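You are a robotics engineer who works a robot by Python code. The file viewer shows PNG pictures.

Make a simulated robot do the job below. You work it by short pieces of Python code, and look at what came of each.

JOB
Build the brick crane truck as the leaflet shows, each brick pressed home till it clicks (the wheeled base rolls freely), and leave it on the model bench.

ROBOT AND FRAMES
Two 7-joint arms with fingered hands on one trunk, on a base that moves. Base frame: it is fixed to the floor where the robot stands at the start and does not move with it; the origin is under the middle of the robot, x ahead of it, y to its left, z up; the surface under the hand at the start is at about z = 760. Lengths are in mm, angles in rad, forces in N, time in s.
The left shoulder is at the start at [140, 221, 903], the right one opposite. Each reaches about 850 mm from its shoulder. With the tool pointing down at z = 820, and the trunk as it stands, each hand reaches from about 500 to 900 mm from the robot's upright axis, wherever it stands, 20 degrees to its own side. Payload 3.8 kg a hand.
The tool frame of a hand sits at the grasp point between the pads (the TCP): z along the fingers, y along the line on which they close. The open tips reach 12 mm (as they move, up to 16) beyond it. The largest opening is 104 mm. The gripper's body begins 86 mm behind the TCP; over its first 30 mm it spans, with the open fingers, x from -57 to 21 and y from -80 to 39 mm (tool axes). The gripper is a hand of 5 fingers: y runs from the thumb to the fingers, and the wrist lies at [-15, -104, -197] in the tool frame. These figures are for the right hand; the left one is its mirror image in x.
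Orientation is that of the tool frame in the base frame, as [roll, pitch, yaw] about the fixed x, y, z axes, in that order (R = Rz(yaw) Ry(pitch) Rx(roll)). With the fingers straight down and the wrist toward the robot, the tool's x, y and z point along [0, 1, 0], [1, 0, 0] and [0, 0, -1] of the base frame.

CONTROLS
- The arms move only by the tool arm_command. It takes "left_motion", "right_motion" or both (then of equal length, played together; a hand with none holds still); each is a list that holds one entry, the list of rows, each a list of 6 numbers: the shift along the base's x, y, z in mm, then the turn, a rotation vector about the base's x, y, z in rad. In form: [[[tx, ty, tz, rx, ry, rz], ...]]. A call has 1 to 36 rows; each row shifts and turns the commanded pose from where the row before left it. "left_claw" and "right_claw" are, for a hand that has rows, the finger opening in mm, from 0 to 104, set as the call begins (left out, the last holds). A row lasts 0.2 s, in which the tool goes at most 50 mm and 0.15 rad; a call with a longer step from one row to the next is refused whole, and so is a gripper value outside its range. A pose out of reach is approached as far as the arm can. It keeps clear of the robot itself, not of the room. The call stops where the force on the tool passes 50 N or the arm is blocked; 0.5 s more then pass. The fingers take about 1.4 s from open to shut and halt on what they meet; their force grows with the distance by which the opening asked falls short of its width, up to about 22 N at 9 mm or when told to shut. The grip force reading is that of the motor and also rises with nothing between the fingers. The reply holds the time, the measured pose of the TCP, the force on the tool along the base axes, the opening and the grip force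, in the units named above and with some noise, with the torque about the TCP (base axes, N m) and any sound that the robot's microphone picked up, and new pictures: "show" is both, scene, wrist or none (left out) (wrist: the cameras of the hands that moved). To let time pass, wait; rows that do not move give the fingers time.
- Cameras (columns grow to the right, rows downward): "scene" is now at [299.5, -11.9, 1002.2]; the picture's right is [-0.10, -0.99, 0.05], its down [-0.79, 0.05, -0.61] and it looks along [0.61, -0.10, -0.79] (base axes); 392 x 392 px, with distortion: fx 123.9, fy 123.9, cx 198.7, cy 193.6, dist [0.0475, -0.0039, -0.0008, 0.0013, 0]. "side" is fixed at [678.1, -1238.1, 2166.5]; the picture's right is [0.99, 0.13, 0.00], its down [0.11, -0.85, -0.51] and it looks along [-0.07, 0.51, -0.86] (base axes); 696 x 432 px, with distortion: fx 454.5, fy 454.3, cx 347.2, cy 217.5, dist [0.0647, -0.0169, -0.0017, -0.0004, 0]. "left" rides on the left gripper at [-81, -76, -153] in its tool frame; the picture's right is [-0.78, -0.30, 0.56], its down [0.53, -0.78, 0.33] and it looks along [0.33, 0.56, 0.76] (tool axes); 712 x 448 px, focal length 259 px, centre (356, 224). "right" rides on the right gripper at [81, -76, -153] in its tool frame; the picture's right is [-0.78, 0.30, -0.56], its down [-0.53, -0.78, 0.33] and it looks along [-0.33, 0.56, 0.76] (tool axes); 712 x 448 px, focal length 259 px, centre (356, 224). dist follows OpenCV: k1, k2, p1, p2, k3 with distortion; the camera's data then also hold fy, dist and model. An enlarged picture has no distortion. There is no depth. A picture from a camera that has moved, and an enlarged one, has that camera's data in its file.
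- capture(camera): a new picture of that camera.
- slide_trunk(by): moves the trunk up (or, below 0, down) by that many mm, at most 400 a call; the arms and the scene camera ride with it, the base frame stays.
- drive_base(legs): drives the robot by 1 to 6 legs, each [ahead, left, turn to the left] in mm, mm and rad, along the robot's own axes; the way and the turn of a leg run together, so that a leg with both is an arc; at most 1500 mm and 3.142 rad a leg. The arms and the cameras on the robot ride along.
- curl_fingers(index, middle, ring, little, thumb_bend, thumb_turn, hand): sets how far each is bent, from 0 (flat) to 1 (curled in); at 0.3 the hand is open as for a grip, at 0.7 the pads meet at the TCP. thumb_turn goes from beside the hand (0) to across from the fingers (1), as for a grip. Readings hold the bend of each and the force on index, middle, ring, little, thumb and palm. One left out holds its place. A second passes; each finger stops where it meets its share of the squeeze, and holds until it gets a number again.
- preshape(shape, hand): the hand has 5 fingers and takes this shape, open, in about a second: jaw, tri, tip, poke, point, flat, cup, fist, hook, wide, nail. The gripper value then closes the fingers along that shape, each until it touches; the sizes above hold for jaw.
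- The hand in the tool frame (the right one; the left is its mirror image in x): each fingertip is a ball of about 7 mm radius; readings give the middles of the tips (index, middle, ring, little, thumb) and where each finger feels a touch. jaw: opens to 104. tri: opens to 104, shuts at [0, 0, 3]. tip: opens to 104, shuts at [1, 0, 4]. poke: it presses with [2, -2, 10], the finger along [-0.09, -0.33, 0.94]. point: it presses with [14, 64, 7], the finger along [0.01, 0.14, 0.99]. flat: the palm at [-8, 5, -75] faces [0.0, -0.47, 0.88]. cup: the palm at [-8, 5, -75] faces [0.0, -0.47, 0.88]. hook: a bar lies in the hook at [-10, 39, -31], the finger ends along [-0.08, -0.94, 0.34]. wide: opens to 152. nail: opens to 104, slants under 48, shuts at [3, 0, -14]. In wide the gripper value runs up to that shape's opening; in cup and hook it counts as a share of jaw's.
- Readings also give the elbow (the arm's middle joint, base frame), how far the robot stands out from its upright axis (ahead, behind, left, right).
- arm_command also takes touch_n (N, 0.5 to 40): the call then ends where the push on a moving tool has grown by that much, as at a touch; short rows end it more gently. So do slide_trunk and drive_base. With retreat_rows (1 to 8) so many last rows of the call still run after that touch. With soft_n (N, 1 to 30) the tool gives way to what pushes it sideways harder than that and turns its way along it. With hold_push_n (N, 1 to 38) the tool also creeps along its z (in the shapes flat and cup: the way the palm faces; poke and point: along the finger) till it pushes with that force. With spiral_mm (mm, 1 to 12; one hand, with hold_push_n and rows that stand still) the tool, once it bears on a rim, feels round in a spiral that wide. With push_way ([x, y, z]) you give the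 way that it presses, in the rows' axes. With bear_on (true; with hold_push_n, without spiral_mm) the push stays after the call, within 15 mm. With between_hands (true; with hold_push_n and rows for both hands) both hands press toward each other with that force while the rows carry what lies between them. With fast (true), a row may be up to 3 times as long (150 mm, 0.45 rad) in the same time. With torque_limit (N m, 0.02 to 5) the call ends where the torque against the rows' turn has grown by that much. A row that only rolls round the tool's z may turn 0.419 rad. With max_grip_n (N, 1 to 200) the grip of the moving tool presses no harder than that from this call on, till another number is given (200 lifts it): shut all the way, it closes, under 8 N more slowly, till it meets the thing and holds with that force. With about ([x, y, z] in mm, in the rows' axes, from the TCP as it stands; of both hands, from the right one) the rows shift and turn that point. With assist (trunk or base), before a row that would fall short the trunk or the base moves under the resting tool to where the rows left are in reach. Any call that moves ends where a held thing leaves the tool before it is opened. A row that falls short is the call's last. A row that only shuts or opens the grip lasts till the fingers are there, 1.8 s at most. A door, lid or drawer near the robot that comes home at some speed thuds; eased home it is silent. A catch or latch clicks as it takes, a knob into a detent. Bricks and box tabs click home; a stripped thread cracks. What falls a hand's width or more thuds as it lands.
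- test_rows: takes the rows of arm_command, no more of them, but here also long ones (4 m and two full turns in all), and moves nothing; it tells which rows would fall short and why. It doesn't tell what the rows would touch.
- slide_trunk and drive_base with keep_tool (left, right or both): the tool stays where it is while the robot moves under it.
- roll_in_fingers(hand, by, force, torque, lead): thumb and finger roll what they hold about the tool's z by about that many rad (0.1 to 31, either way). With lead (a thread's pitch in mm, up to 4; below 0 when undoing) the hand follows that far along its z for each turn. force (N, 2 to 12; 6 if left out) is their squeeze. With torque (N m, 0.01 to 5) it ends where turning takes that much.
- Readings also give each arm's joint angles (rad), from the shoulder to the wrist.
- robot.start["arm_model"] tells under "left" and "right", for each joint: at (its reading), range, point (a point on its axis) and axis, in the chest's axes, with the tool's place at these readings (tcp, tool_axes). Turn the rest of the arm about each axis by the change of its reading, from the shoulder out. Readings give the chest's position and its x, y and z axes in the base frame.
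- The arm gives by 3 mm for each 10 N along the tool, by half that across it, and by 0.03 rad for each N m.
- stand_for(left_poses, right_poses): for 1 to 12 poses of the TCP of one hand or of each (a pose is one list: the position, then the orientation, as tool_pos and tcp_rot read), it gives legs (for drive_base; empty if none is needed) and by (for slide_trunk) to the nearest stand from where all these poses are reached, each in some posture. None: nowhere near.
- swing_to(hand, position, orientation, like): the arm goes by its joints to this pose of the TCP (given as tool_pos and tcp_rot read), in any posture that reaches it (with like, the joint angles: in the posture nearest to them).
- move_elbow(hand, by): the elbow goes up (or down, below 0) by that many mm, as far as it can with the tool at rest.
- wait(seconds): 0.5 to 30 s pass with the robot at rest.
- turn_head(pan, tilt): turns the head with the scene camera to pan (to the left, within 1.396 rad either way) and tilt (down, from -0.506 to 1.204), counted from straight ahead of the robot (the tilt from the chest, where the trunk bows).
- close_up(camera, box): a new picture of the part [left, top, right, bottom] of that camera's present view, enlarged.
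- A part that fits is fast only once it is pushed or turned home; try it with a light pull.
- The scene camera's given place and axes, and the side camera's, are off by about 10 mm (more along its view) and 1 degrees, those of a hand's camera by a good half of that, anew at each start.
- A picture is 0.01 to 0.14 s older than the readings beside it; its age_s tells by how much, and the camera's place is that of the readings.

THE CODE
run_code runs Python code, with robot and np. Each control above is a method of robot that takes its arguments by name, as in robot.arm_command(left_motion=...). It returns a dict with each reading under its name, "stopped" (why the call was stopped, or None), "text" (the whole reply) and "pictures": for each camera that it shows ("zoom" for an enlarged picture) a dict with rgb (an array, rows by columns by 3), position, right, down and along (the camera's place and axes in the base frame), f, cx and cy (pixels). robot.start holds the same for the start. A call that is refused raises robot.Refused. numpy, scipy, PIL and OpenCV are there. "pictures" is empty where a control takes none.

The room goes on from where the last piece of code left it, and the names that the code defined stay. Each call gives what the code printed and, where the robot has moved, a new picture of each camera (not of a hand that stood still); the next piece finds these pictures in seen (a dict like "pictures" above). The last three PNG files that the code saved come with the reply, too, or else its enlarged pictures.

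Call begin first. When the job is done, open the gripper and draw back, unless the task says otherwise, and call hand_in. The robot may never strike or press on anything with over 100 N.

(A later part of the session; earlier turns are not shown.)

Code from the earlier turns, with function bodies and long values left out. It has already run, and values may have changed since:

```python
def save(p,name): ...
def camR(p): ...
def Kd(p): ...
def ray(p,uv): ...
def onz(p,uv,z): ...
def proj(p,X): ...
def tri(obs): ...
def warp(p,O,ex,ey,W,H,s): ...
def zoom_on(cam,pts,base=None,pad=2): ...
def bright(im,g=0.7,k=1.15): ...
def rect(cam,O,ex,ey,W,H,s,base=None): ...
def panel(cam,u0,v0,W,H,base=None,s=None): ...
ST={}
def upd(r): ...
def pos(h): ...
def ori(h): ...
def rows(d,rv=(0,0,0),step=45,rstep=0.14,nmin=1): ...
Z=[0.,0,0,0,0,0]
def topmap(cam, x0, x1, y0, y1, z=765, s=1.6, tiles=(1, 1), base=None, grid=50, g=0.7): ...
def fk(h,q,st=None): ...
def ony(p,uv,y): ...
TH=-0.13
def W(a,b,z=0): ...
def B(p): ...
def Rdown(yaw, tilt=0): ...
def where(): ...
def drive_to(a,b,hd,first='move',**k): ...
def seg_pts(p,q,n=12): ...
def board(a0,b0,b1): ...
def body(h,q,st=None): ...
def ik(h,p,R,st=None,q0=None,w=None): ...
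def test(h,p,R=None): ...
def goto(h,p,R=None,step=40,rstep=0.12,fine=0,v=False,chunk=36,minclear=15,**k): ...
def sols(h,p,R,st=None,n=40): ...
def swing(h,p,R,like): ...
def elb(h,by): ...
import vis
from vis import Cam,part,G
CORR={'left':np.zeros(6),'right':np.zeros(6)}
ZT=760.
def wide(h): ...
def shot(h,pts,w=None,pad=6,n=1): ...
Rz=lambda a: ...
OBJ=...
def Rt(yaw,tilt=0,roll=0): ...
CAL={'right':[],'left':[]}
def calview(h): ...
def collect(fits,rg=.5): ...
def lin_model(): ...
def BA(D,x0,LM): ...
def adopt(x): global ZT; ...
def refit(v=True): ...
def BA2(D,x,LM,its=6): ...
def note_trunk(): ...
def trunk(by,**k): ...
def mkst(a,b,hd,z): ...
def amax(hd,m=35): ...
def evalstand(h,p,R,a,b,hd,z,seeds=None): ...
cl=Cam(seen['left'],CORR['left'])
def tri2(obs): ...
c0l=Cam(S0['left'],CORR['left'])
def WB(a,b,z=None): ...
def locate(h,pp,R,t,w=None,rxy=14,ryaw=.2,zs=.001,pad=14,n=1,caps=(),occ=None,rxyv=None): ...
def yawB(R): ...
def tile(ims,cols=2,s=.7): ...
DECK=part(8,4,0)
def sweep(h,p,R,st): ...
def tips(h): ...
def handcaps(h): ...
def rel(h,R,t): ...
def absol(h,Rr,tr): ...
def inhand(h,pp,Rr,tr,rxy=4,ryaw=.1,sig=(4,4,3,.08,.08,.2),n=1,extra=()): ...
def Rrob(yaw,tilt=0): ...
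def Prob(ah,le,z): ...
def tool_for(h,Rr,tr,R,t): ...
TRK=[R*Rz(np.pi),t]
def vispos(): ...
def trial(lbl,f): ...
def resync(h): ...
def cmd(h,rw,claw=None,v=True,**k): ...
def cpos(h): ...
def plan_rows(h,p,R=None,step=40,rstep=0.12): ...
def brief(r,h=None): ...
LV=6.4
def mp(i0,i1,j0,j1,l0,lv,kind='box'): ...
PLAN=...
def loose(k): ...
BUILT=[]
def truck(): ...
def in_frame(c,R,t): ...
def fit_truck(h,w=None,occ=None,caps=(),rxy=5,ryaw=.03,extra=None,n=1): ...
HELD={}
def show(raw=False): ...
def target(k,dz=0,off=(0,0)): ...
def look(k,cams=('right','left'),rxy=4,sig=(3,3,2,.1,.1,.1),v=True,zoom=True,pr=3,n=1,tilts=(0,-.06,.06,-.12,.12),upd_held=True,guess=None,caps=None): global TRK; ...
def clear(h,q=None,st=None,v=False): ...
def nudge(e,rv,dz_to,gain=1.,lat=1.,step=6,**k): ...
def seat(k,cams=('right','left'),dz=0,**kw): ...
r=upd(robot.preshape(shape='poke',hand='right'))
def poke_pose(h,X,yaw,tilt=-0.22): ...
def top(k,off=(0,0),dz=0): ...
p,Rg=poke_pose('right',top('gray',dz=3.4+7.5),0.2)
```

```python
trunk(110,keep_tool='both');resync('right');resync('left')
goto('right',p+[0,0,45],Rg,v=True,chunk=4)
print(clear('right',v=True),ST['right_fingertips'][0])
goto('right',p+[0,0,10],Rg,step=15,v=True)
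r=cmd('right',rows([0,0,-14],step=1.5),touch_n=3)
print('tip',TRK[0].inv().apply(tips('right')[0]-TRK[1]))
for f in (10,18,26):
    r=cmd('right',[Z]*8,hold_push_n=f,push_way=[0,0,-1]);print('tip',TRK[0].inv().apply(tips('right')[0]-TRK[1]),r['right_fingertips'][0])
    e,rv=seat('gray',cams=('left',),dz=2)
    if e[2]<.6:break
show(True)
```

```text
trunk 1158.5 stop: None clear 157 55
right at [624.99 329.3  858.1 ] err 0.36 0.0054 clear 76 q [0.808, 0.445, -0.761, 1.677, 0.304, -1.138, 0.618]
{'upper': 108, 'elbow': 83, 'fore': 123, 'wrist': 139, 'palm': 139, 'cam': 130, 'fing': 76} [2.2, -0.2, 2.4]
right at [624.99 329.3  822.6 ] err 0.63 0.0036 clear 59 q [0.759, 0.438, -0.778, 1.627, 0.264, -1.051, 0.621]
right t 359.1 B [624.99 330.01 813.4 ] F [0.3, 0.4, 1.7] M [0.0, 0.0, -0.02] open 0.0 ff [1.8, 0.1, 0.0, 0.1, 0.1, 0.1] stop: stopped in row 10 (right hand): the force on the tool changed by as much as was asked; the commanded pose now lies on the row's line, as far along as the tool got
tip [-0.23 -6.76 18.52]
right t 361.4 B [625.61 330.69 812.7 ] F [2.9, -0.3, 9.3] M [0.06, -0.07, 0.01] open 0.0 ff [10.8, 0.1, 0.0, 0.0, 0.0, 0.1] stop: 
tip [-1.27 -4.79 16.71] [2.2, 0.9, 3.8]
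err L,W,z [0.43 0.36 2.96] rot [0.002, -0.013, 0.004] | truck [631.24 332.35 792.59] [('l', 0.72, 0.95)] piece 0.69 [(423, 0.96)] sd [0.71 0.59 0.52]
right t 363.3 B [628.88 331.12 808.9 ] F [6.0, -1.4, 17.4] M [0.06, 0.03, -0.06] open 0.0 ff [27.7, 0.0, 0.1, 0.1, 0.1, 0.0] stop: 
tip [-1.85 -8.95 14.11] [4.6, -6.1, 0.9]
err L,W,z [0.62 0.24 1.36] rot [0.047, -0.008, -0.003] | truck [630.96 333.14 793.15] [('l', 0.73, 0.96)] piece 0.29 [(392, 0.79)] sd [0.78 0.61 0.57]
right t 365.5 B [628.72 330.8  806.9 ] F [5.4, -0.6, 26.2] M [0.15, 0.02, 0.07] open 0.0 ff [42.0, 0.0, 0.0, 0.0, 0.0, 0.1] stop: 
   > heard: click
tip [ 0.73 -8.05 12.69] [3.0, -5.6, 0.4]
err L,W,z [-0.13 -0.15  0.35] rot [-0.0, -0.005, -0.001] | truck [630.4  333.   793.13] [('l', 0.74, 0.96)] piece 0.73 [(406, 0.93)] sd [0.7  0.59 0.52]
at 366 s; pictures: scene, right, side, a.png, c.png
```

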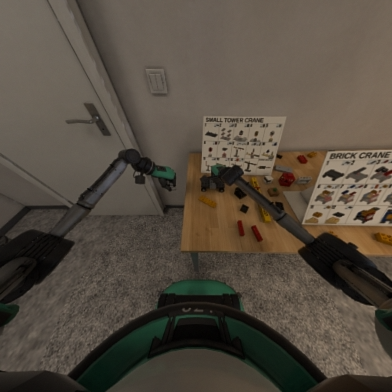

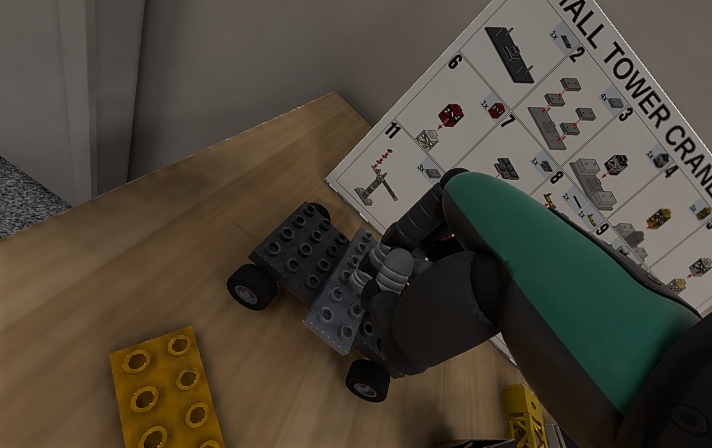

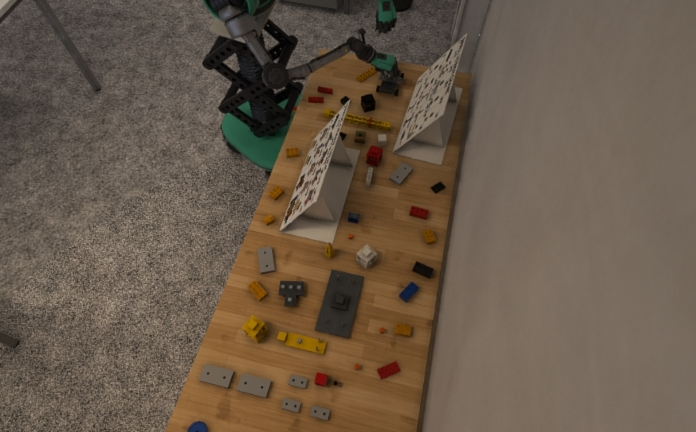

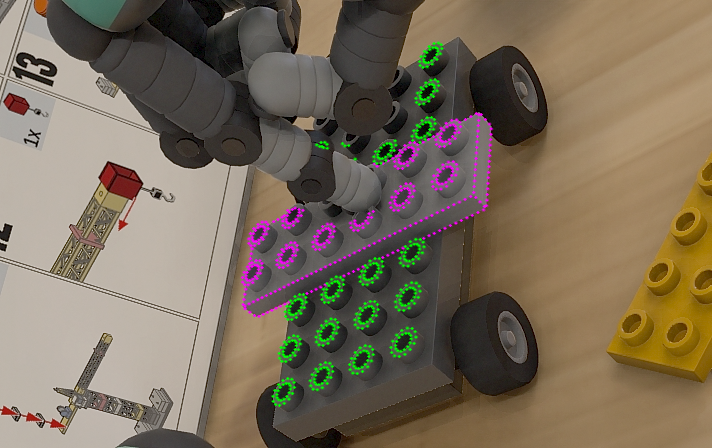

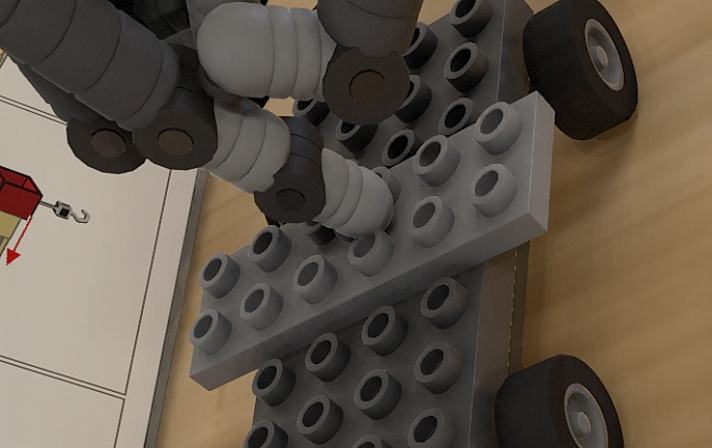

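```python
r=cmd('right',[Z]*6,hold_push_n=2,push_way=[0,0,-1])
r=cmd('right',rows([0,0,50],step=10))
r=upd(robot.preshape(shape='tri',hand='right'))
goto('right',W(620,320,860),Rt(0.1),v=True)
cmd('right',[Z]*2,v=False)
e,rv=seat('gray');show()
```

```text
right t 367.2 B [623.96 328.66 809.  ] F [0.0, -0.3, 2.5] M [0.03, 0.02, -0.02] open 0.0 ff [5.2, 0.0, 0.0, 0.1, 0.1, 0.0] stop: 
right t 368.7 B [625.97 328.72 855.6 ] F [1.0, 0.2, 0.2] M [-0.02, 0.0, 0.01] open 0.0 ff [0.0, 0.0, 0.0, 0.1, 0.1, 0.1] stop: 
right at [618.22 319.34 859.4 ] err 1.99 0.0025 clear 79 q [0.901, 0.356, -0.73, 1.557, 0.394, -1.382, 0.593]
err L,W,z [-0.1  -0.19  0.37] rot [-0.0, -0.005, -0.002] | truck [627.25 330.54 793.44] [('r', 0.59, 0.97), ('l', 0.63, 0.95)] piece 0.14 [(528, 0.98), (487, 0.99)] sd [0.05 0.06 0.06]
at 376 s; pictures: scene, right, side, a.png, b.png
```

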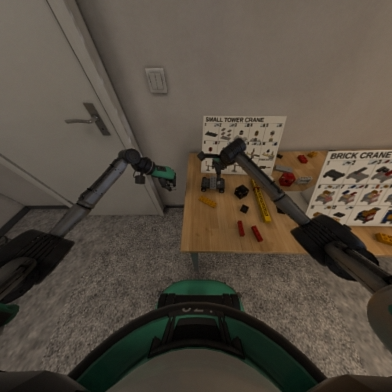

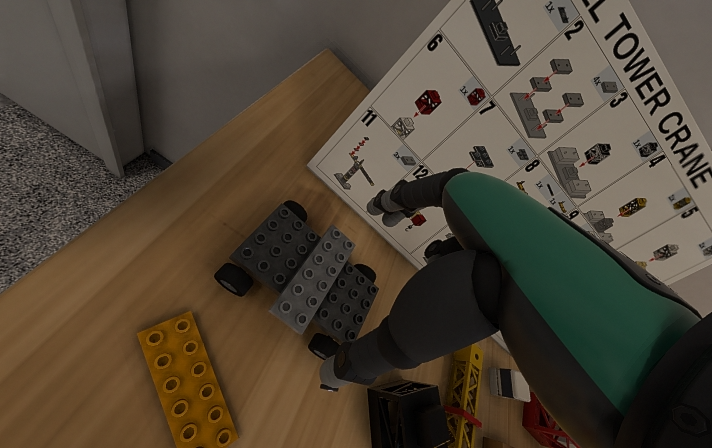

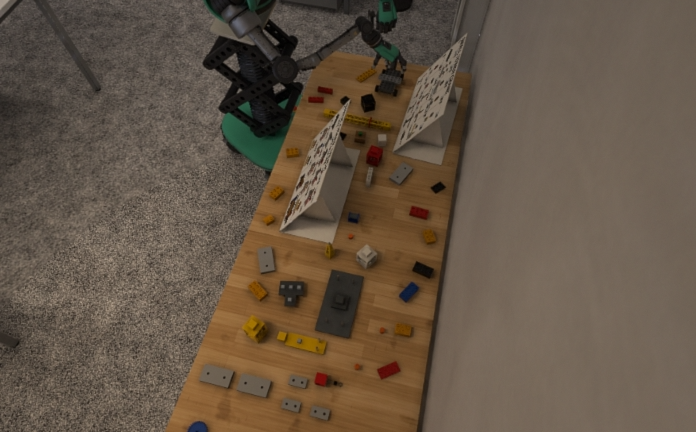

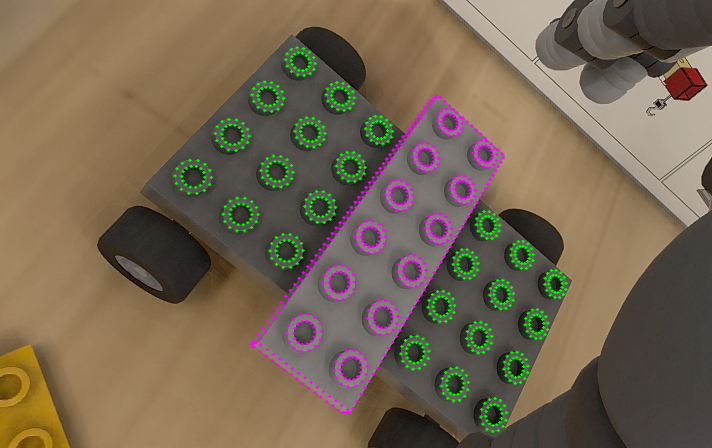

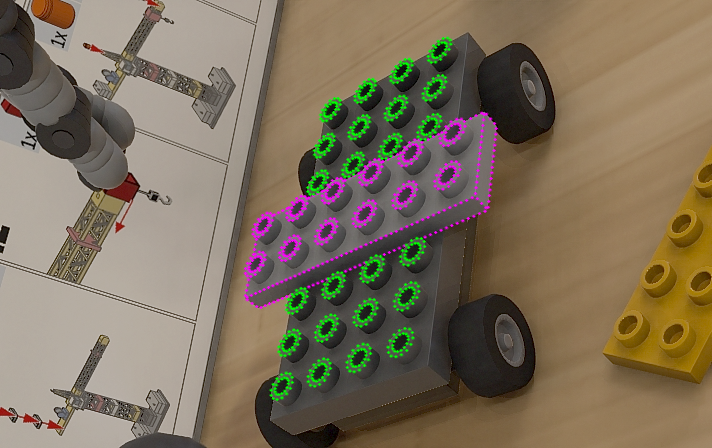

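```python
ASB={}
def truck(): return [DECK]+[ASB[k] for k in BUILT]
def built(k,e):
    p=dict(PLAN[k]);p['c']=PLAN[k]['c']+e;ASB[k]=p
    if k not in BUILT: BUILT.append(k)
built('gray',e)
goto('right',W(470,140,900),Rt(0.1),v=True,chunk=3)
cmd('right',[Z]*2,v=False);w=wide('right');caps=handcaps('right');ims=[]
R,t,c,sc,info=locate('right',loose('blk22'),Rz(TH),WB(471,190),w,rxy=14,ryaw=.8,zs=.6,caps=caps);print(B(t),yawB(R),sc,info);OBJ['blk22']=(loose('blk22'),R,t);ims.append(vis.draw(c,[OBJ['blk22']],g=.45))
save(ims[0],'a.png')
```

```text
right at [468.95 139.67 898.2 ] err 2.11 0.0064 clear 119 q [0.281, 1.093, -0.187, 2.25, 0.81, -1.304, 0.607]
[473.34 187.83 760.89] -0.555822731749628 0.73 [(230, 0.96)]
at 383 s; pictures: scene, right, side, a.png
```

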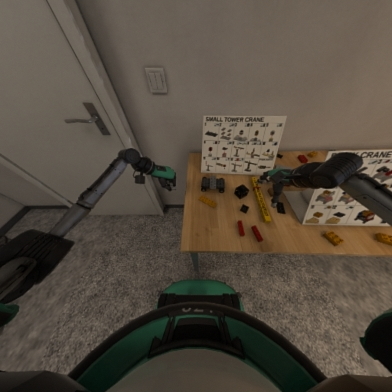

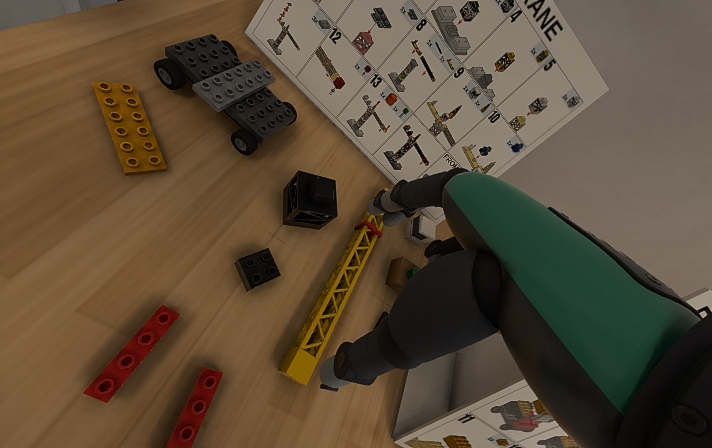

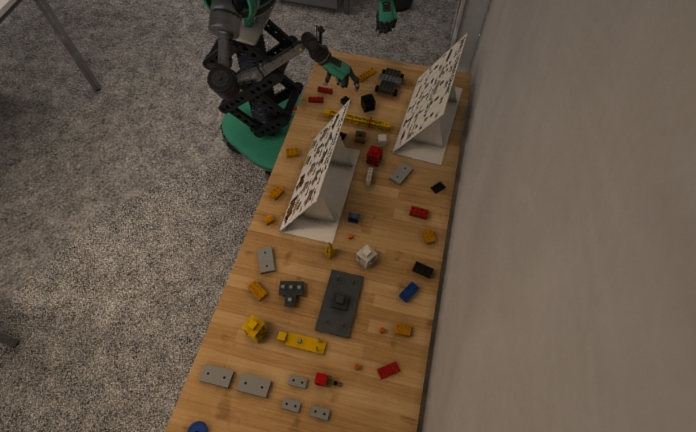

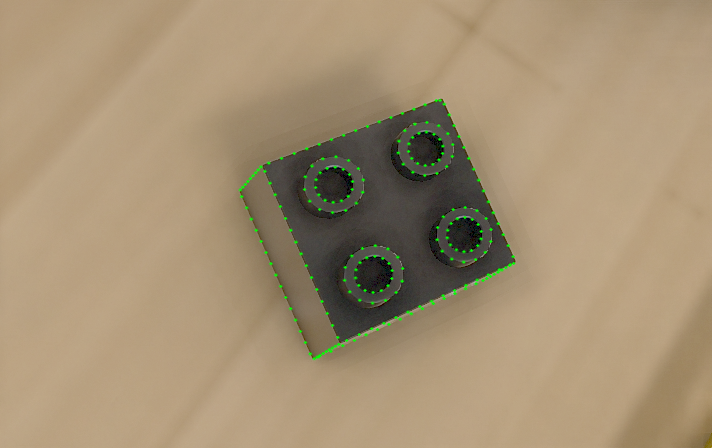

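```python
def wrap(a): return (a+np.pi)%(2*np.pi)-np.pi
def pick_pre(k,yaw_hint,shape='tri',opening=None,hover=55,roll=0,sym=np.pi,across='W',xoff=0,rxy=5,ryaw=.08):
    pp,R,t=OBJ[k];y0=yawB(R)+(np.pi/2 if across=='W' else 0)
    n_=np.round((yaw_hint-y0)/sym) if sym else np.round((yaw_hint-y0)/(2*np.pi))*0
    R=R*Rz(n_*sym) if sym else R;yaw=yaw_hint+wrap(yawB(R)+(np.pi/2 if across=='W' else 0)-yaw_hint)
    wd=16*(pp[0]['ny'] if across=='W' else pp[0]['nx'])
    if ST['right_shape']!=shape: upd(robot.preshape(shape=shape,hand='right'))
    cmd('right',[Z],claw=opening or wd+(12 if shape=='nail' else 16),max_grip_n=200,v=False)
    zt=pp[0]['lv']*6.4
    goto('right',t+[0,0,zt+hover],Rt(yaw,0,roll),step=30,chunk=3,v=True)
    cmd('right',[Z]*2,v=False);caps=handcaps('right')
    R,t,c,sc,info=locate('right',pp,R,t,rxy=rxy,ryaw=ryaw if pp[0]['kind']!='round' else 0,zs=.7,caps=caps)
    if pp[0]['kind']=='round': R=Rz(TH+yaw-np.pi/2)
    OBJ[k]=(pp,R,t);yaw=yaw_hint+wrap(yawB(R)+(np.pi/2 if across=='W' else 0)-yaw_hint)
    print(k,B(t),'yaw',round(yaw,3),sc,info,clear('right',v=True));save(vis.draw(c,[OBJ[k]],caps=caps,g=.5),'a.png')
    HELD.update(k=k,yaw=yaw,roll=roll,xoff=xoff,shape=shape)
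def pick_go(hz=14,grip=200,lift=30,off=(0,0)):
    k=HELD['k'];pp,R,t=OBJ[k];Rg=Rt(HELD['yaw'],0,HELD['roll'])
    tg=np.r_[t[:2],ZT+hz]-Rg.apply([HELD['xoff']+off[0],off[1],3.4])
    goto('right',tg+[0,0,pp[0]['lv']*6.4-hz+22],Rg,step=20)
    r=cmd('right',plan_rows('right',tg,Rg,step=5)+[Z],touch_n=3,v=False)
    if r['stopped']: brief(r,'right'); raise RuntimeError('touched')
    print('at grasp: piece in tool',rel('right',R,t)[1],clear('right'))
    r=cmd('right',[Z],claw=0,max_grip_n=grip,v=False);r=cmd('right',[Z]*3);print(r['right_fingertips'])
    HELD['R'],HELD['t']=rel('right',R,t)
    r=cmd('right',rows([0,0,lift],step=8)+[Z]*2)
    check()
def check(nm='b',**kw):
    pp=loose(HELD['k'])
    HELD['R'],HELD['t'],im=inhand('right',pp,HELD['R'],HELD['t'],ryaw=.1 if pp[0]['kind']!='round' else 0,**kw);save(im,nm+'.png')
pick_pre('blk22',0.9,sym=np.pi/2)
pick_go()
```

```text
right at [473.96 190.05 835.6 ] err 2.36 0.0072 clear 105 q [0.452, 0.972, -0.405, 1.92, 1.342, -1.166, -0.522]
blk22 [473.15 187.17 760.55] yaw 1.016 0.7 [(228, 1.0)] {'upper': 293, 'elbow': 268, 'fore': 123, 'wrist': 105, 'palm': 117, 'cam': 160, 'fing': 169}
at grasp: piece in tool [ 0.1   0.23 16.45] 89
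right t 395.9 B [473.06 186.9  777.1 ] F [-0.6, 0.0, -0.2] M [0.02, -0.02, 0.01] open 23.0 ff [11.0, 10.3, 0.0, 0.0, 21.4, 0.1] stop: 
[[8.9, 19.2, 4.2], [-8.5, 19.7, 3.7], [-25.2, -6.1, -63.8], [-36.9, -5.7, -69.6], [-0.8, -21.2, 2.7]]
right t 397.2 B [472.58 186.74 806.6 ] F [0.0, 0.0, 0.5] M [0.0, -0.03, 0.0] open 23.0 ff [11.0, 10.3, 0.0, 0.0, 21.4, 0.1] stop: 
inhand sc 0.57 [(174, 0.98)] t_rel [-2.03 -2.69 15.4 ] tilt(world) [0.01 0.01] yaw -0.545 sd [0.55 0.2  0.62 0.01 0.01 0.01]
at 397 s; pictures: scene, right, side, a.png, b.png
```

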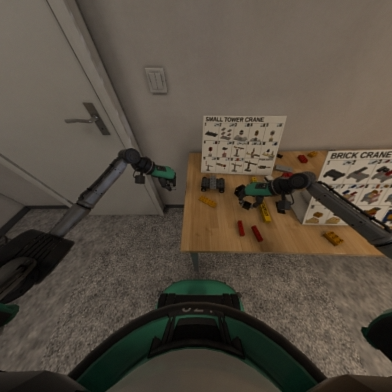

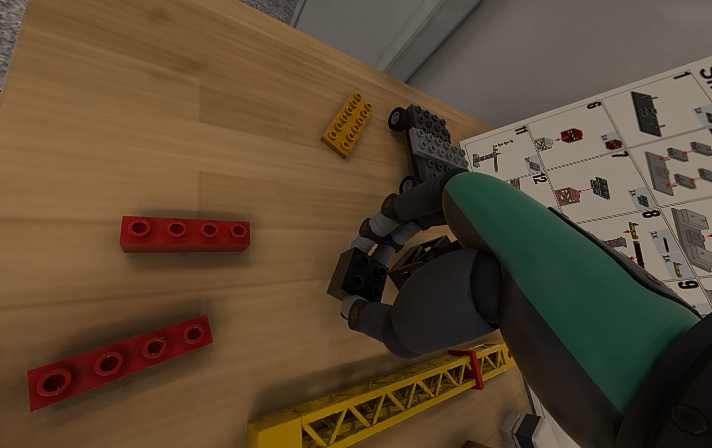

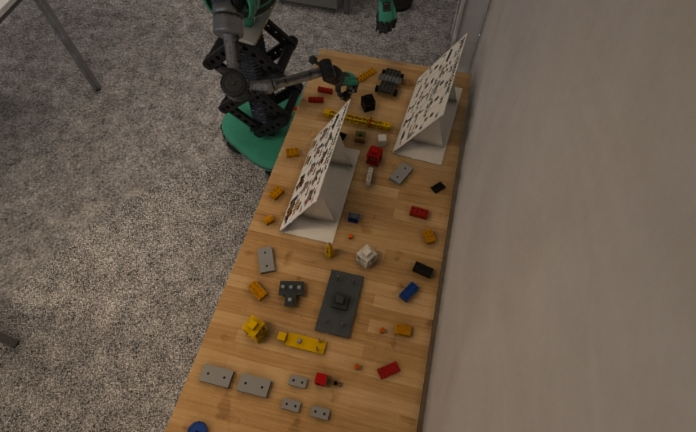

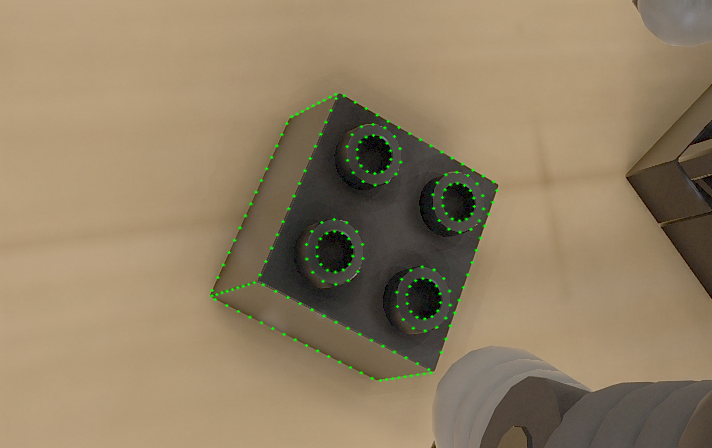

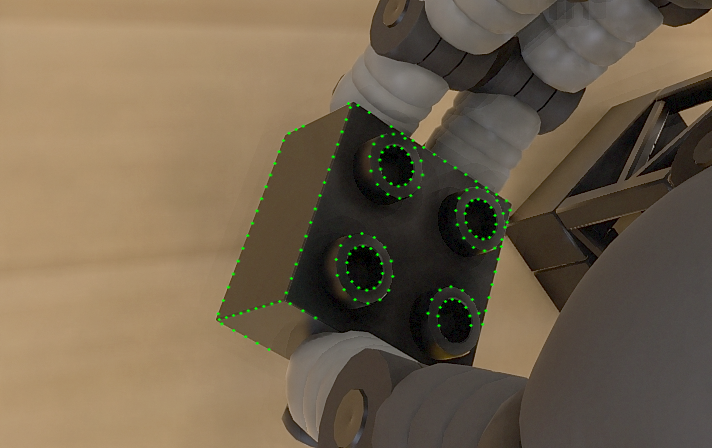

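```python
def approach(k,via=80,cams=('right','left'),off=(0,0)):
    p,Rg=target(k,25,off)
    up=max(pos('right')[2],p[2]+via)
    if pos('right')[2]<up-5: goto('right',np.r_[pos('right')[:2],up],None,step=30)
    goto('right',np.r_[p[:2],up],Rg,step=30,chunk=4)
    goto('right',p,Rg,step=25,chunk=3);cmd('right',[Z]*2,v=False)
    e,rv=look(k,cams,rxy=7)
    if HELD['q']<.6: show();raise RuntimeError('poor fit')
    nudge(e-[off[0],off[1],0],rv,14);e,rv=look(k,cams)
    if HELD['q']<.6: show();raise RuntimeError('poor fit')
    nudge(e-[off[0],off[1],0],rv,8.5,lat=.75);e,rv=look(k,cams)
    return e,rv
def touch(k,e,rv,cams=('right','left'),lat=.6,n=2):
    R=HELD['T0'][0];d=R.apply([-e[0],-e[1],0])*lat
    if lat and np.linalg.norm(d)>.2: cmd('right',[list(map(float,np.r_[d[:2],-min(1.,max(0,e[2]-6.5)),0,0,0]))],v=False)
    r=cmd('right',rows([0,0,-(e[2]+1)],step=1),touch_n=n,v=False)
    print('touch F',r['right_wrist_force'],'stopped' if r['stopped'] else 'NOT stopped',[l for l in r['text'].split('\n') if 'heard' in l or 'reach' in l])
    return look(k,cams)
k='blk22'
e,rv=approach(k)
e,rv=touch(k,e,rv);show()
```

```text
err L,W,z [-0.33  0.28 23.95] rot [0.003, 0.01, 0.014] | truck [628.96 330.58 792.93] [('r', 0.71, 0.98), ('l', 0.75, 0.92)] piece 0.63 [(172, 0.97), (147, 0.82)] sd [0.15 0.19 0.13]
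err L,W,z [-0.22  0.12 13.52] rot [0.004, 0.005, 0.005] | truck [628.01 331.32 793.58] [('r', 0.7, 0.95), ('l', 0.72, 0.91)] piece 0.66 [(182, 0.98), (160, 0.87)] sd [0.15 0.18 0.14]
err L,W,z [-0.21  0.27  7.95] rot [-0.004, -0.003, 0.018] | truck [626.2  330.33 793.69] [('r', 0.66, 0.95), ('l', 0.67, 0.88)] piece 0.66 [(172, 0.98), (149, 0.85)] sd [0.16 0.18 0.15]
touch F [-1.4, 0.0, 1.6] stopped []
err L,W,z [-0.04 -0.17  3.95] rot [-0.002, -0.01, -0.003] | truck [627.07 332.53 792.42] [('r', 0.7, 0.9), ('l', 0.7, 0.87)] piece 0.47 [(180, 0.93), (158, 0.84)] sd [0.15 0.18 0.15]
at 408 s; pictures: scene, right, side, a.png, b.png
```

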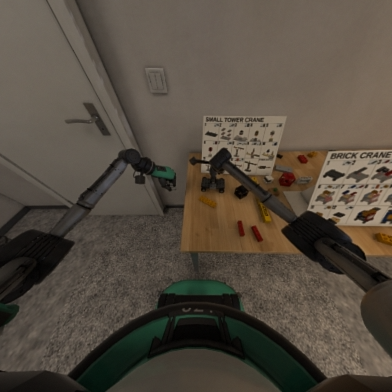

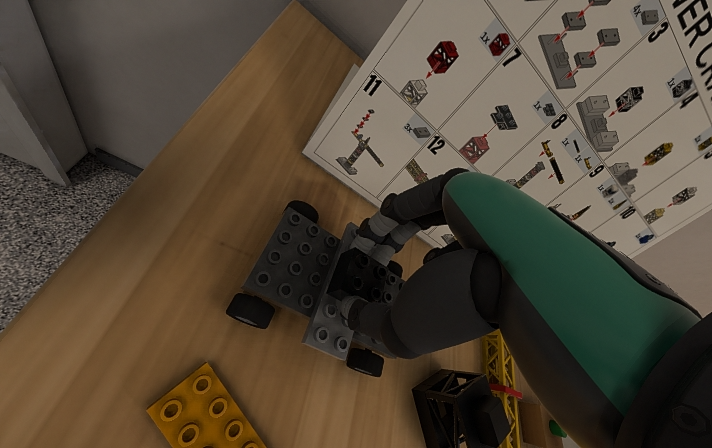

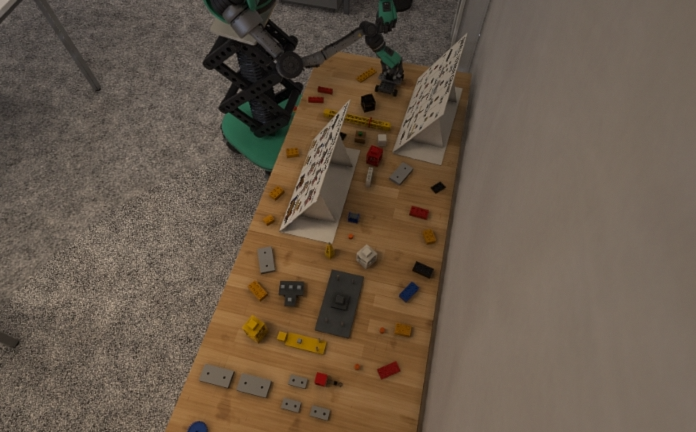

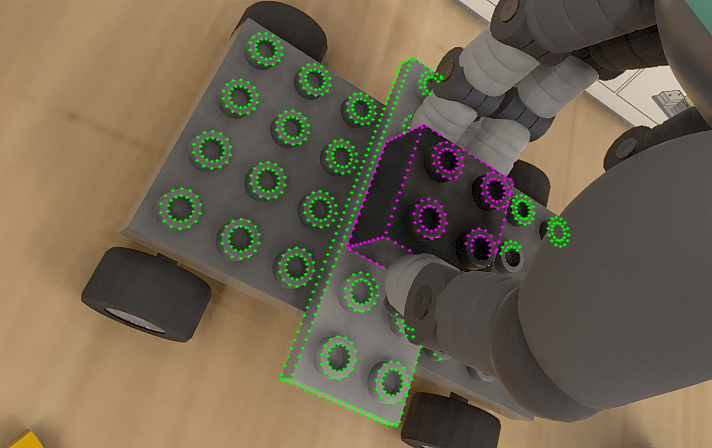

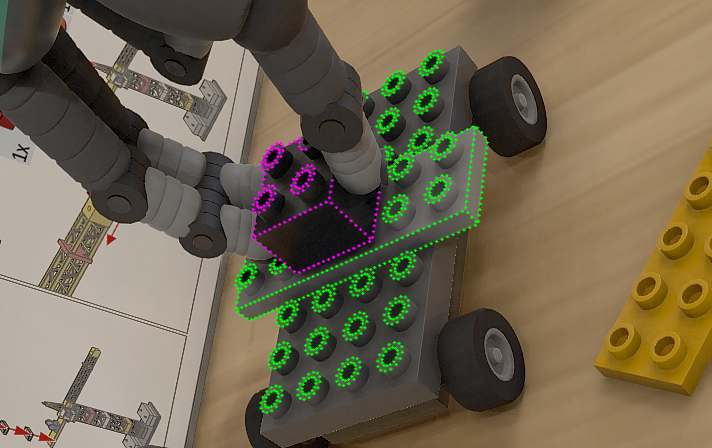

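```python
def press(k,forces,cams=('right','left'),nrows=8,lookall=False):
    clicked=False
    for f in forces:
        r=cmd('right',[Z]*nrows,hold_push_n=f,push_way=[0,0,-1])
        clicked='click' in r['text']
        if clicked or lookall or f==forces[-1]: e,rv=look(k,cams,tilts=(0,))
        if clicked or r['stopped']: break
    return clicked,e,rv
ok,e,rv=press(k,(8,14,20),lookall=True);show()
```

```text
right t 410.1 B [629.67 332.03 818.5 ] F [-1.4, 0.6, 6.5] M [0.02, 0.03, 0.0] open 23.3 ff [10.8, 10.7, 0.1, 0.0, 22.9, 0.1] stop: 
err L,W,z [-0.03 -0.12  3.5 ] rot [0.002, -0.02, -0.002] | truck [628.46 330.67 792.96] [('r', 0.7, 0.92), ('l', 0.73, 0.88)] piece 0.67 [(169, 0.96), (143, 0.87)] sd [0.16 0.2  0.16]
right t 411.9 B [629.87 332.05 814.5 ] F [0.2, -0.5, 13.0] M [0.06, 0.09, 0.05] open 23.6 ff [11.8, 11.5, 0.0, 0.0, 25.2, 0.0] stop: 
   > heard: click
err L,W,z [ 0.01 -0.12  0.61] rot [0.0, -0.001, -0.002] | truck [627.58 332.53 792.8 ] [('r', 0.71, 0.9), ('l', 0.71, 0.89)] piece 0.69 [(180, 0.97), (153, 0.85)] sd [0.16 0.18 0.15]
at 412 s; pictures: scene, right, side, a.png, b.png
```

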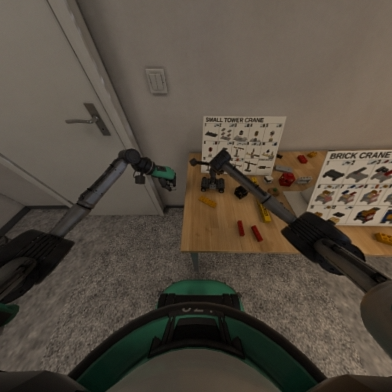

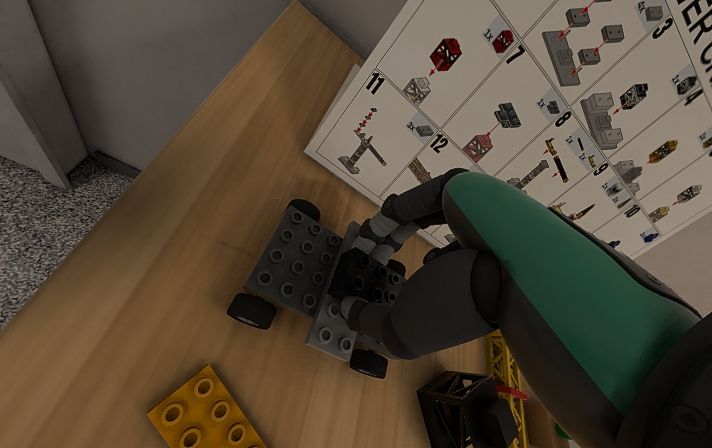

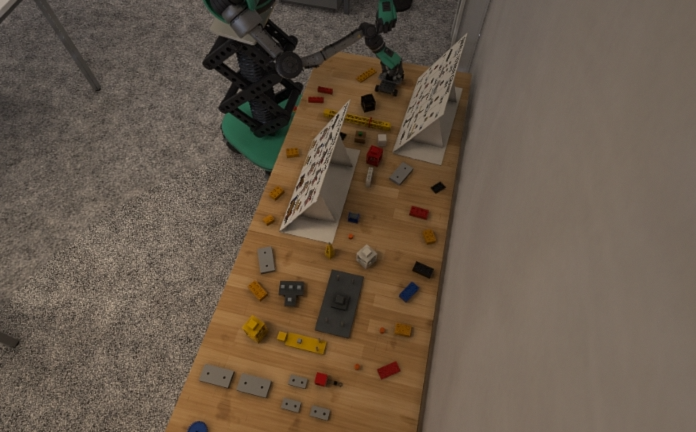

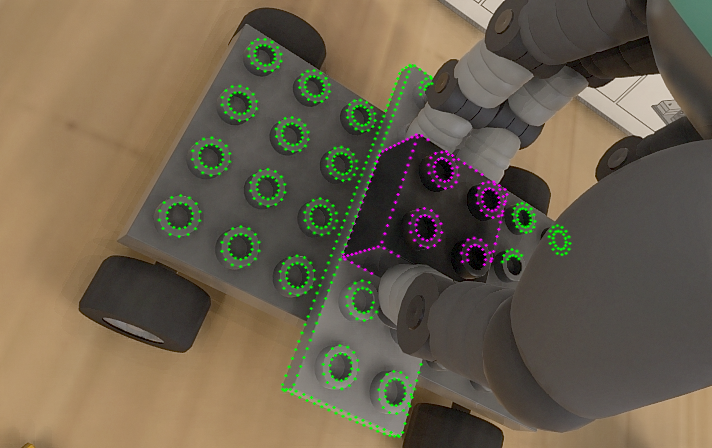

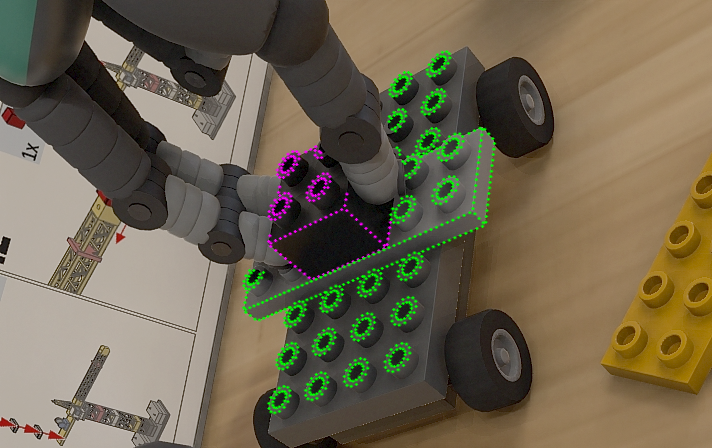

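```python
G['PL']=6.36;G['hs']=4.2;ASB['gray']['c'][2]=0.25
def release(k,opening,lift=40,cams=('right','left'),dz=0):
    cmd('right',[Z]*6,hold_push_n=1.5,push_way=[0,0,-1],v=False)
    wd=opening-14
    cmd('right',[Z],claw=wd-3,v=False);cmd('right',[Z],claw=wd+3,v=False)
    r=cmd('right',[Z],claw=opening,v=False)
    r=cmd('right',rows([0,0,lift],step=8)+[Z]*2)
    return seat(k,cams,dz=dz,rxy=7)
e,rv=release(k,46);built(k,e);show()
```

```text
right t 417.6 B [630.59 331.95 853.3 ] F [-0.1, -1.0, -0.6] M [0.03, 0.0, -0.02] open 45.9 ff [0.0, 0.0, 0.1, 0.0, 0.1, 0.0] stop: 
err L,W,z [-0.03 -0.12  0.28] rot [0.0, -0.001, -0.003] | truck [627.77 331.02 792.64] [('r', 0.69, 0.97), ('l', 0.7, 0.9)] piece 0.74 [(208, 0.99), (208, 0.81)] sd [0.15 0.14 0.12]
at 418 s; pictures: scene, right, side, a.png, b.png
```

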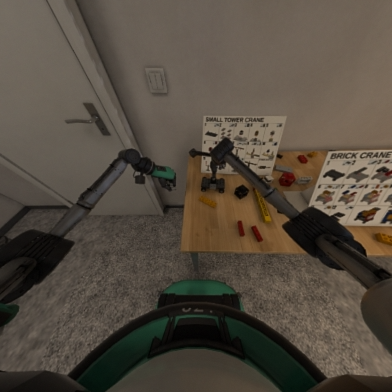

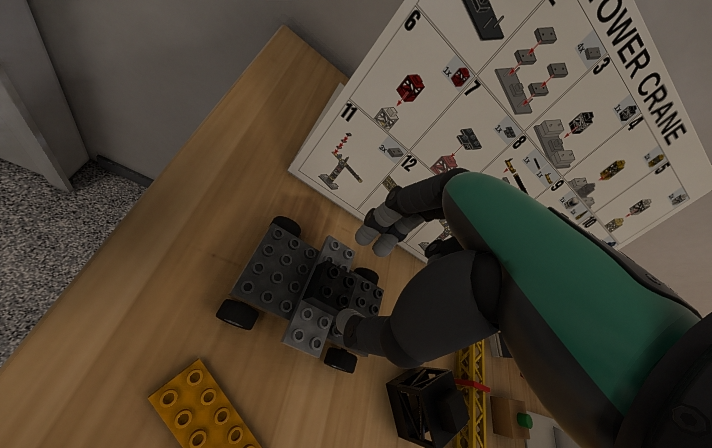

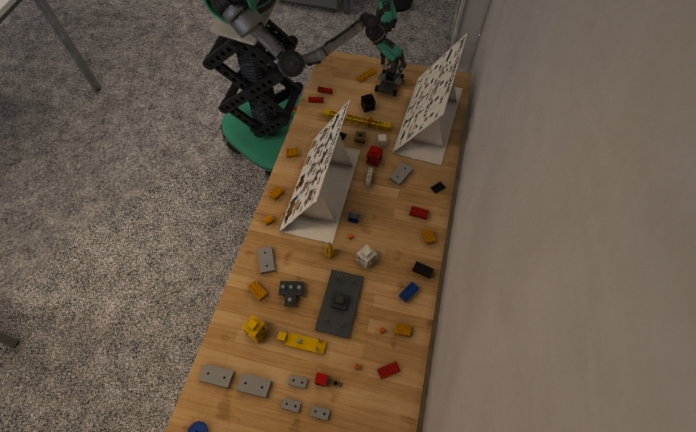

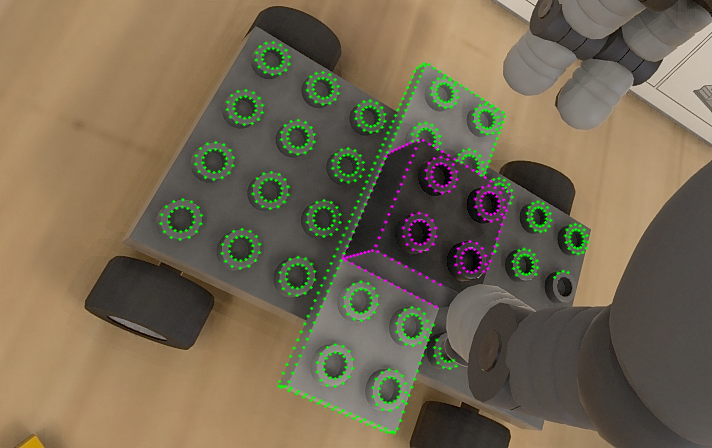

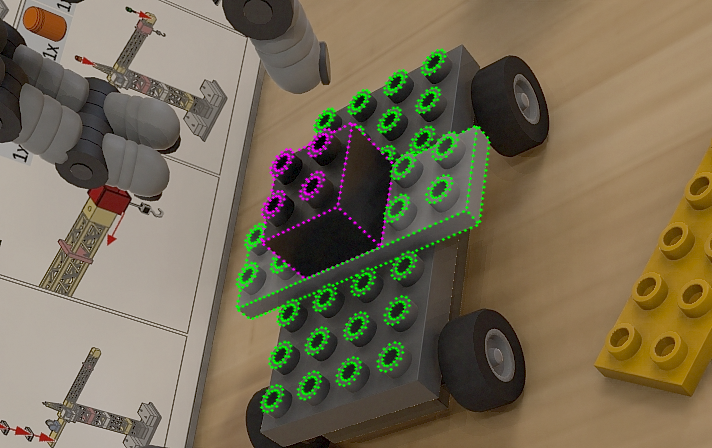

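```python
FAR={'red24':(862,-267,-0.03,3),'blk24':(912,-482,-0.19,3),'blue':(885,-572,1.13,3),'redp':(872,-828,0.65,1),'y23c':(915,-352,0.42,3),'y23d':(888,-698,1.7,3),'blkp23':(908,-140,-0.66,1),'window':(656,-170,1.66,6)}
def stands(p,R,hds=((0.0,35),(0.5,10),(1.1,22),(1.5,52)),zs=(1100,1200,1290),dbs=(-450,-300,-150,0,150,300),top=6):
    out=[];pb=B(p)
    for hd,a in hds:
        for z in zs:
            for db in dbs:
                st=mkst(a,pb[1]+db,hd,z)
                sh=st['chest position']+np.array(st['chest axes']).T@[39.6,-221,0];wr=p+R.apply([-15,-104,-197]);d=np.linalg.norm(wr-sh)
                if d>595 or d<330: continue
                s=sweep('right',p,R,st)
                if s: out.append((max(min(x[0],70)+40*min(x[2],.6) for x in s)+.3*min(70,min(x[0] for x in s)),hd,a,int(pb[1]+db),z,int(d),s))
    out.sort(key=lambda t:-t[0])
    for o in out[:top]: print(o[1:])
for k in ('red24','blk24'):
    a,b,yw,lv=FAR[k];print(k);stands(W(a,b,778),Rt(yw),top=5)
```

```text
red24
(1.5, 52, -417, 1290, 592, [(15, 1120, 0.8), (2, 1106, 0.8), (55, 1190, 0.8), (55, 1213, 0.8), (55, 1202, 0.8)])
(1.5, 52, -267, 1290, 576, [(23, 1143, 0.4), (-12, 1094, 0.6), (55, 1240, 0.5), (55, 1241, 0.2), (55, 1239, 0.5)])
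(1.5, 52, -117, 1200, 561, [(-22, 1086, 0.1), (-28, 1020, 0.5), (55, 1198, 0.5), (55, 1209, 0.1), (55, 1195, 0.7)])
(1.5, 52, -417, 1200, 543, [(-11, 1087, 0.4), (-37, 1008, 0.8), (-27, 1059, 0.6), (55, 1194, 0.6), (55, 1211, 0.9)])
(1.5, 52, -267, 1200, 531, [(-12, 1089, 0.2), (-34, 1009, 0.6), (55, 1238, 0.5), (55, 1212, 0.3), (55, 1233, 0.5)])
blk24
(1.1, 22, -482, 1100, 571, [(5, 1006, 1.0), (5, 967, 0.9), (5, 985, 0.9), (5, 1075, 1.0), (5, 1065, 1.0)])
(1.5, 52, -632, 1100, 552, [(5, 1018, 0.4), (5, 938, 0.7), (5, 922, 0.7), (5, 1108, 0.7), (5, 1156, 0.7)])
(1.5, 52, -632, 1200, 591, [(5, 1082, 0.8), (5, 1042, 0.8), (5, 1057, 0.8), (5, 1163, 0.7), (5, 1158, 0.8)])
(1.5, 52, -482, 1200, 576, [(5, 1086, 0.3), (5, 1031, 0.7), (5, 1200, 0.7), (5, 1195, 0.3), (5, 1201, 0.9)])
(1.5, 52, -482, 1100, 544, [(5, 1016, 0.2), (5, 933, 0.7), (-7, 920, 0.8), (5, 1131, 0.5), (5, 1175, 0.5)])
at 418 s; pictures: none, as the robot has not moved
```

```python
def trunk_to(z,**k):
    d=z-ST['chest position'][2]
    if abs(d)>8: trunk(d,**k)
    resync('left');resync('right')
def leave_build():
    goto('right',np.r_[pos('right')[:2],max(pos('right')[2],930)],None,step=30)
    goto('left',W(500,620,930),Rt(-0.7),chunk=4)
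    goto('left',Prob(430,300,950),Rrob(0),chunk=4)
    goto('right',Prob(490,-170,940),Rrob(0.1),chunk=4)
    trunk_to(1365)
    print('travel',B(pos('right')),ST['right_joint angles'],B(ST['right_elbow']),B(ST['left_elbow']))
def go_stand(a,b,hd):
    w=where()
    if w[0]>-40: drive_to(-60,w[1],w[2])
    drive_to(min(a,-60),b,hd)
    if a>-60: drive_to(a,b,hd)
    resync('left');resync('right')
def safe_goto(p,R,step=35,lim=45,minclear=12,h='right',**k):
    # go in short calls; lift the elbow when the arm nears something
    for it in range(40):
        rw=plan_rows(h,p,R,step,.12)
        last=len(rw)<=2
        r=cmd(h,rw[:2],v=False,**k)
        if r['stopped']: brief(r,h);raise RuntimeError('stopped')
        c=clear(h,v=True);m=min(c['upper'],c['elbow'],c['fore'])
        if m<lim and not last: elb(h,90);resync(h);c=clear(h,v=True)
        if min(c.values())<minclear: print(c);raise RuntimeError('clearance')
        if 'out of reach' in r['text']: brief(r,h);raise RuntimeError('reach')
        if last: break
    print(h,'at',B(pos(h)),c,ST[h+'_joint angles'])
leave_build()
go_stand(52,-390,1.5)
safe_goto(W(600,-150,1140),Rt(0.8))
safe_goto(W(800,-290,1050),Rt(0.0))
```

```text
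trunk 1365.1 stop: None clear 479 244
travel [ 494.19  238.17 1146.9 ] [0.602, 0.634, -0.49, 2.04, 0.574, -1.616, 0.576] [ 176.66   21.08 1180.8 ] [  69.58  877.93 1229.4 ]
drive -> [-59.46 400.77   0.01] stop: None []
drive -> [ -61.5  -385.83    1.49] stop: None []
drive -> [  52.39 -388.39    1.5 ] stop: None []
right at [ 599.41 -149.26 1140.3 ] {'upper': 117, 'elbow': 92, 'fore': 125, 'wrist': 248, 'palm': 154, 'cam': 239, 'fing': 99} [-0.52, 0.627, 0.965, 2.299, 0.679, -1.611, 0.463]
right at [ 800.18 -291.03 1048.9 ] {'upper': 114, 'elbow': 89, 'fore': 110, 'wrist': 199, 'palm': 140, 'cam': 202, 'fing': 116} [-0.485, 0.578, 1.108, 1.731, 0.319, -1.422, 0.696]
at 451 s; pictures: scene, right, left, side
```

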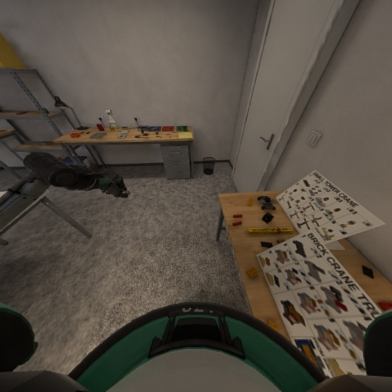

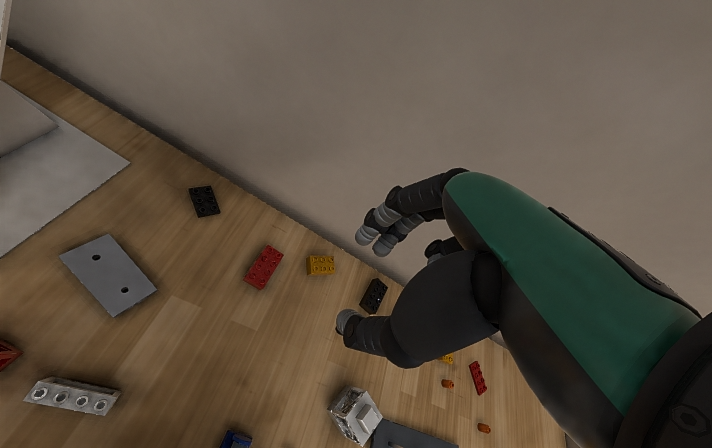

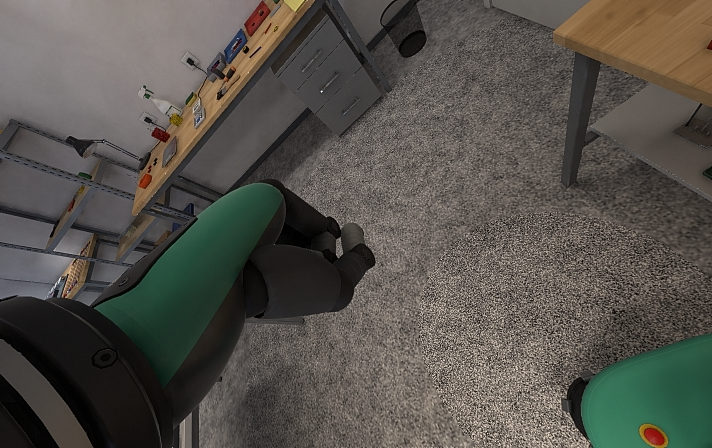

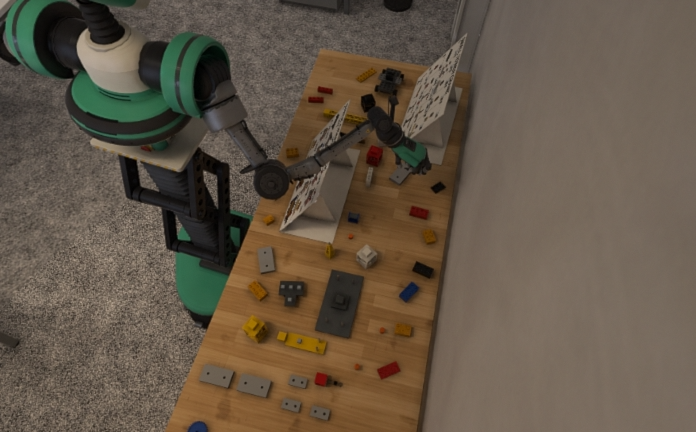

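```python
cA=CAL['left'][-1]['w'].set(CORR['left'])
X,e_=tri2([(c0l,(107,151)),(cA,(95,29)),(cl,(158,150))]);print('switch',B(X),e_)
cmd('right',[Z]*2,v=False);w=wide('right');caps=handcaps('right');ims=[]
print('bench back edge',B(w.onz([(10,47),(200,160),(330,240),(400,285)],ZT)))
for k in ('red24','blk24','y23c','blkp23','window'):
    a,b,yw,lv=FAR[k]
    R,t,c,sc,info=locate('right',loose(k),Rz(TH+yw-np.pi/2),WB(a,b),w,rxy=12,ryaw=.25,zs=.7,caps=caps);print(k,B(t),round(wrap(yawB(R)+np.pi/2),3),sc,info)
    OBJ[k]=(loose(k),R,t);ims.append(vis.draw(c,[OBJ[k]],g=.5))
save(tile(ims,3,.55),'a.png')
```

```text
switch [ 963.11  611.26 1148.49] [[-2.9, 0.2], [4.2, 2.2], [-0.1, -0.7]]
bench back edge [[ 966.12  156.98  760.84]
 [ 974.06  -93.18  760.84]
 [ 977.12 -356.18  760.84]
 [ 975.17 -549.84  760.84]]
red24 [ 863.01 -265.97  760.69] -0.059 0.68 [(390, 0.96)]
blk24 [ 915.08 -480.78  760.7 ] -0.217 0.7 [(361, 0.9)]
y23c [ 913.83 -352.69  760.77] 0.506 0.74 [(309, 0.92)]
blkp23 [ 912.07 -137.42  760.69] -0.715 0.71 [(291, 0.95)]
window [ 657.62 -167.17  760.89] 1.638 0.75 [(283, 0.99)]
at 452 s; pictures: scene, side, a.png
```

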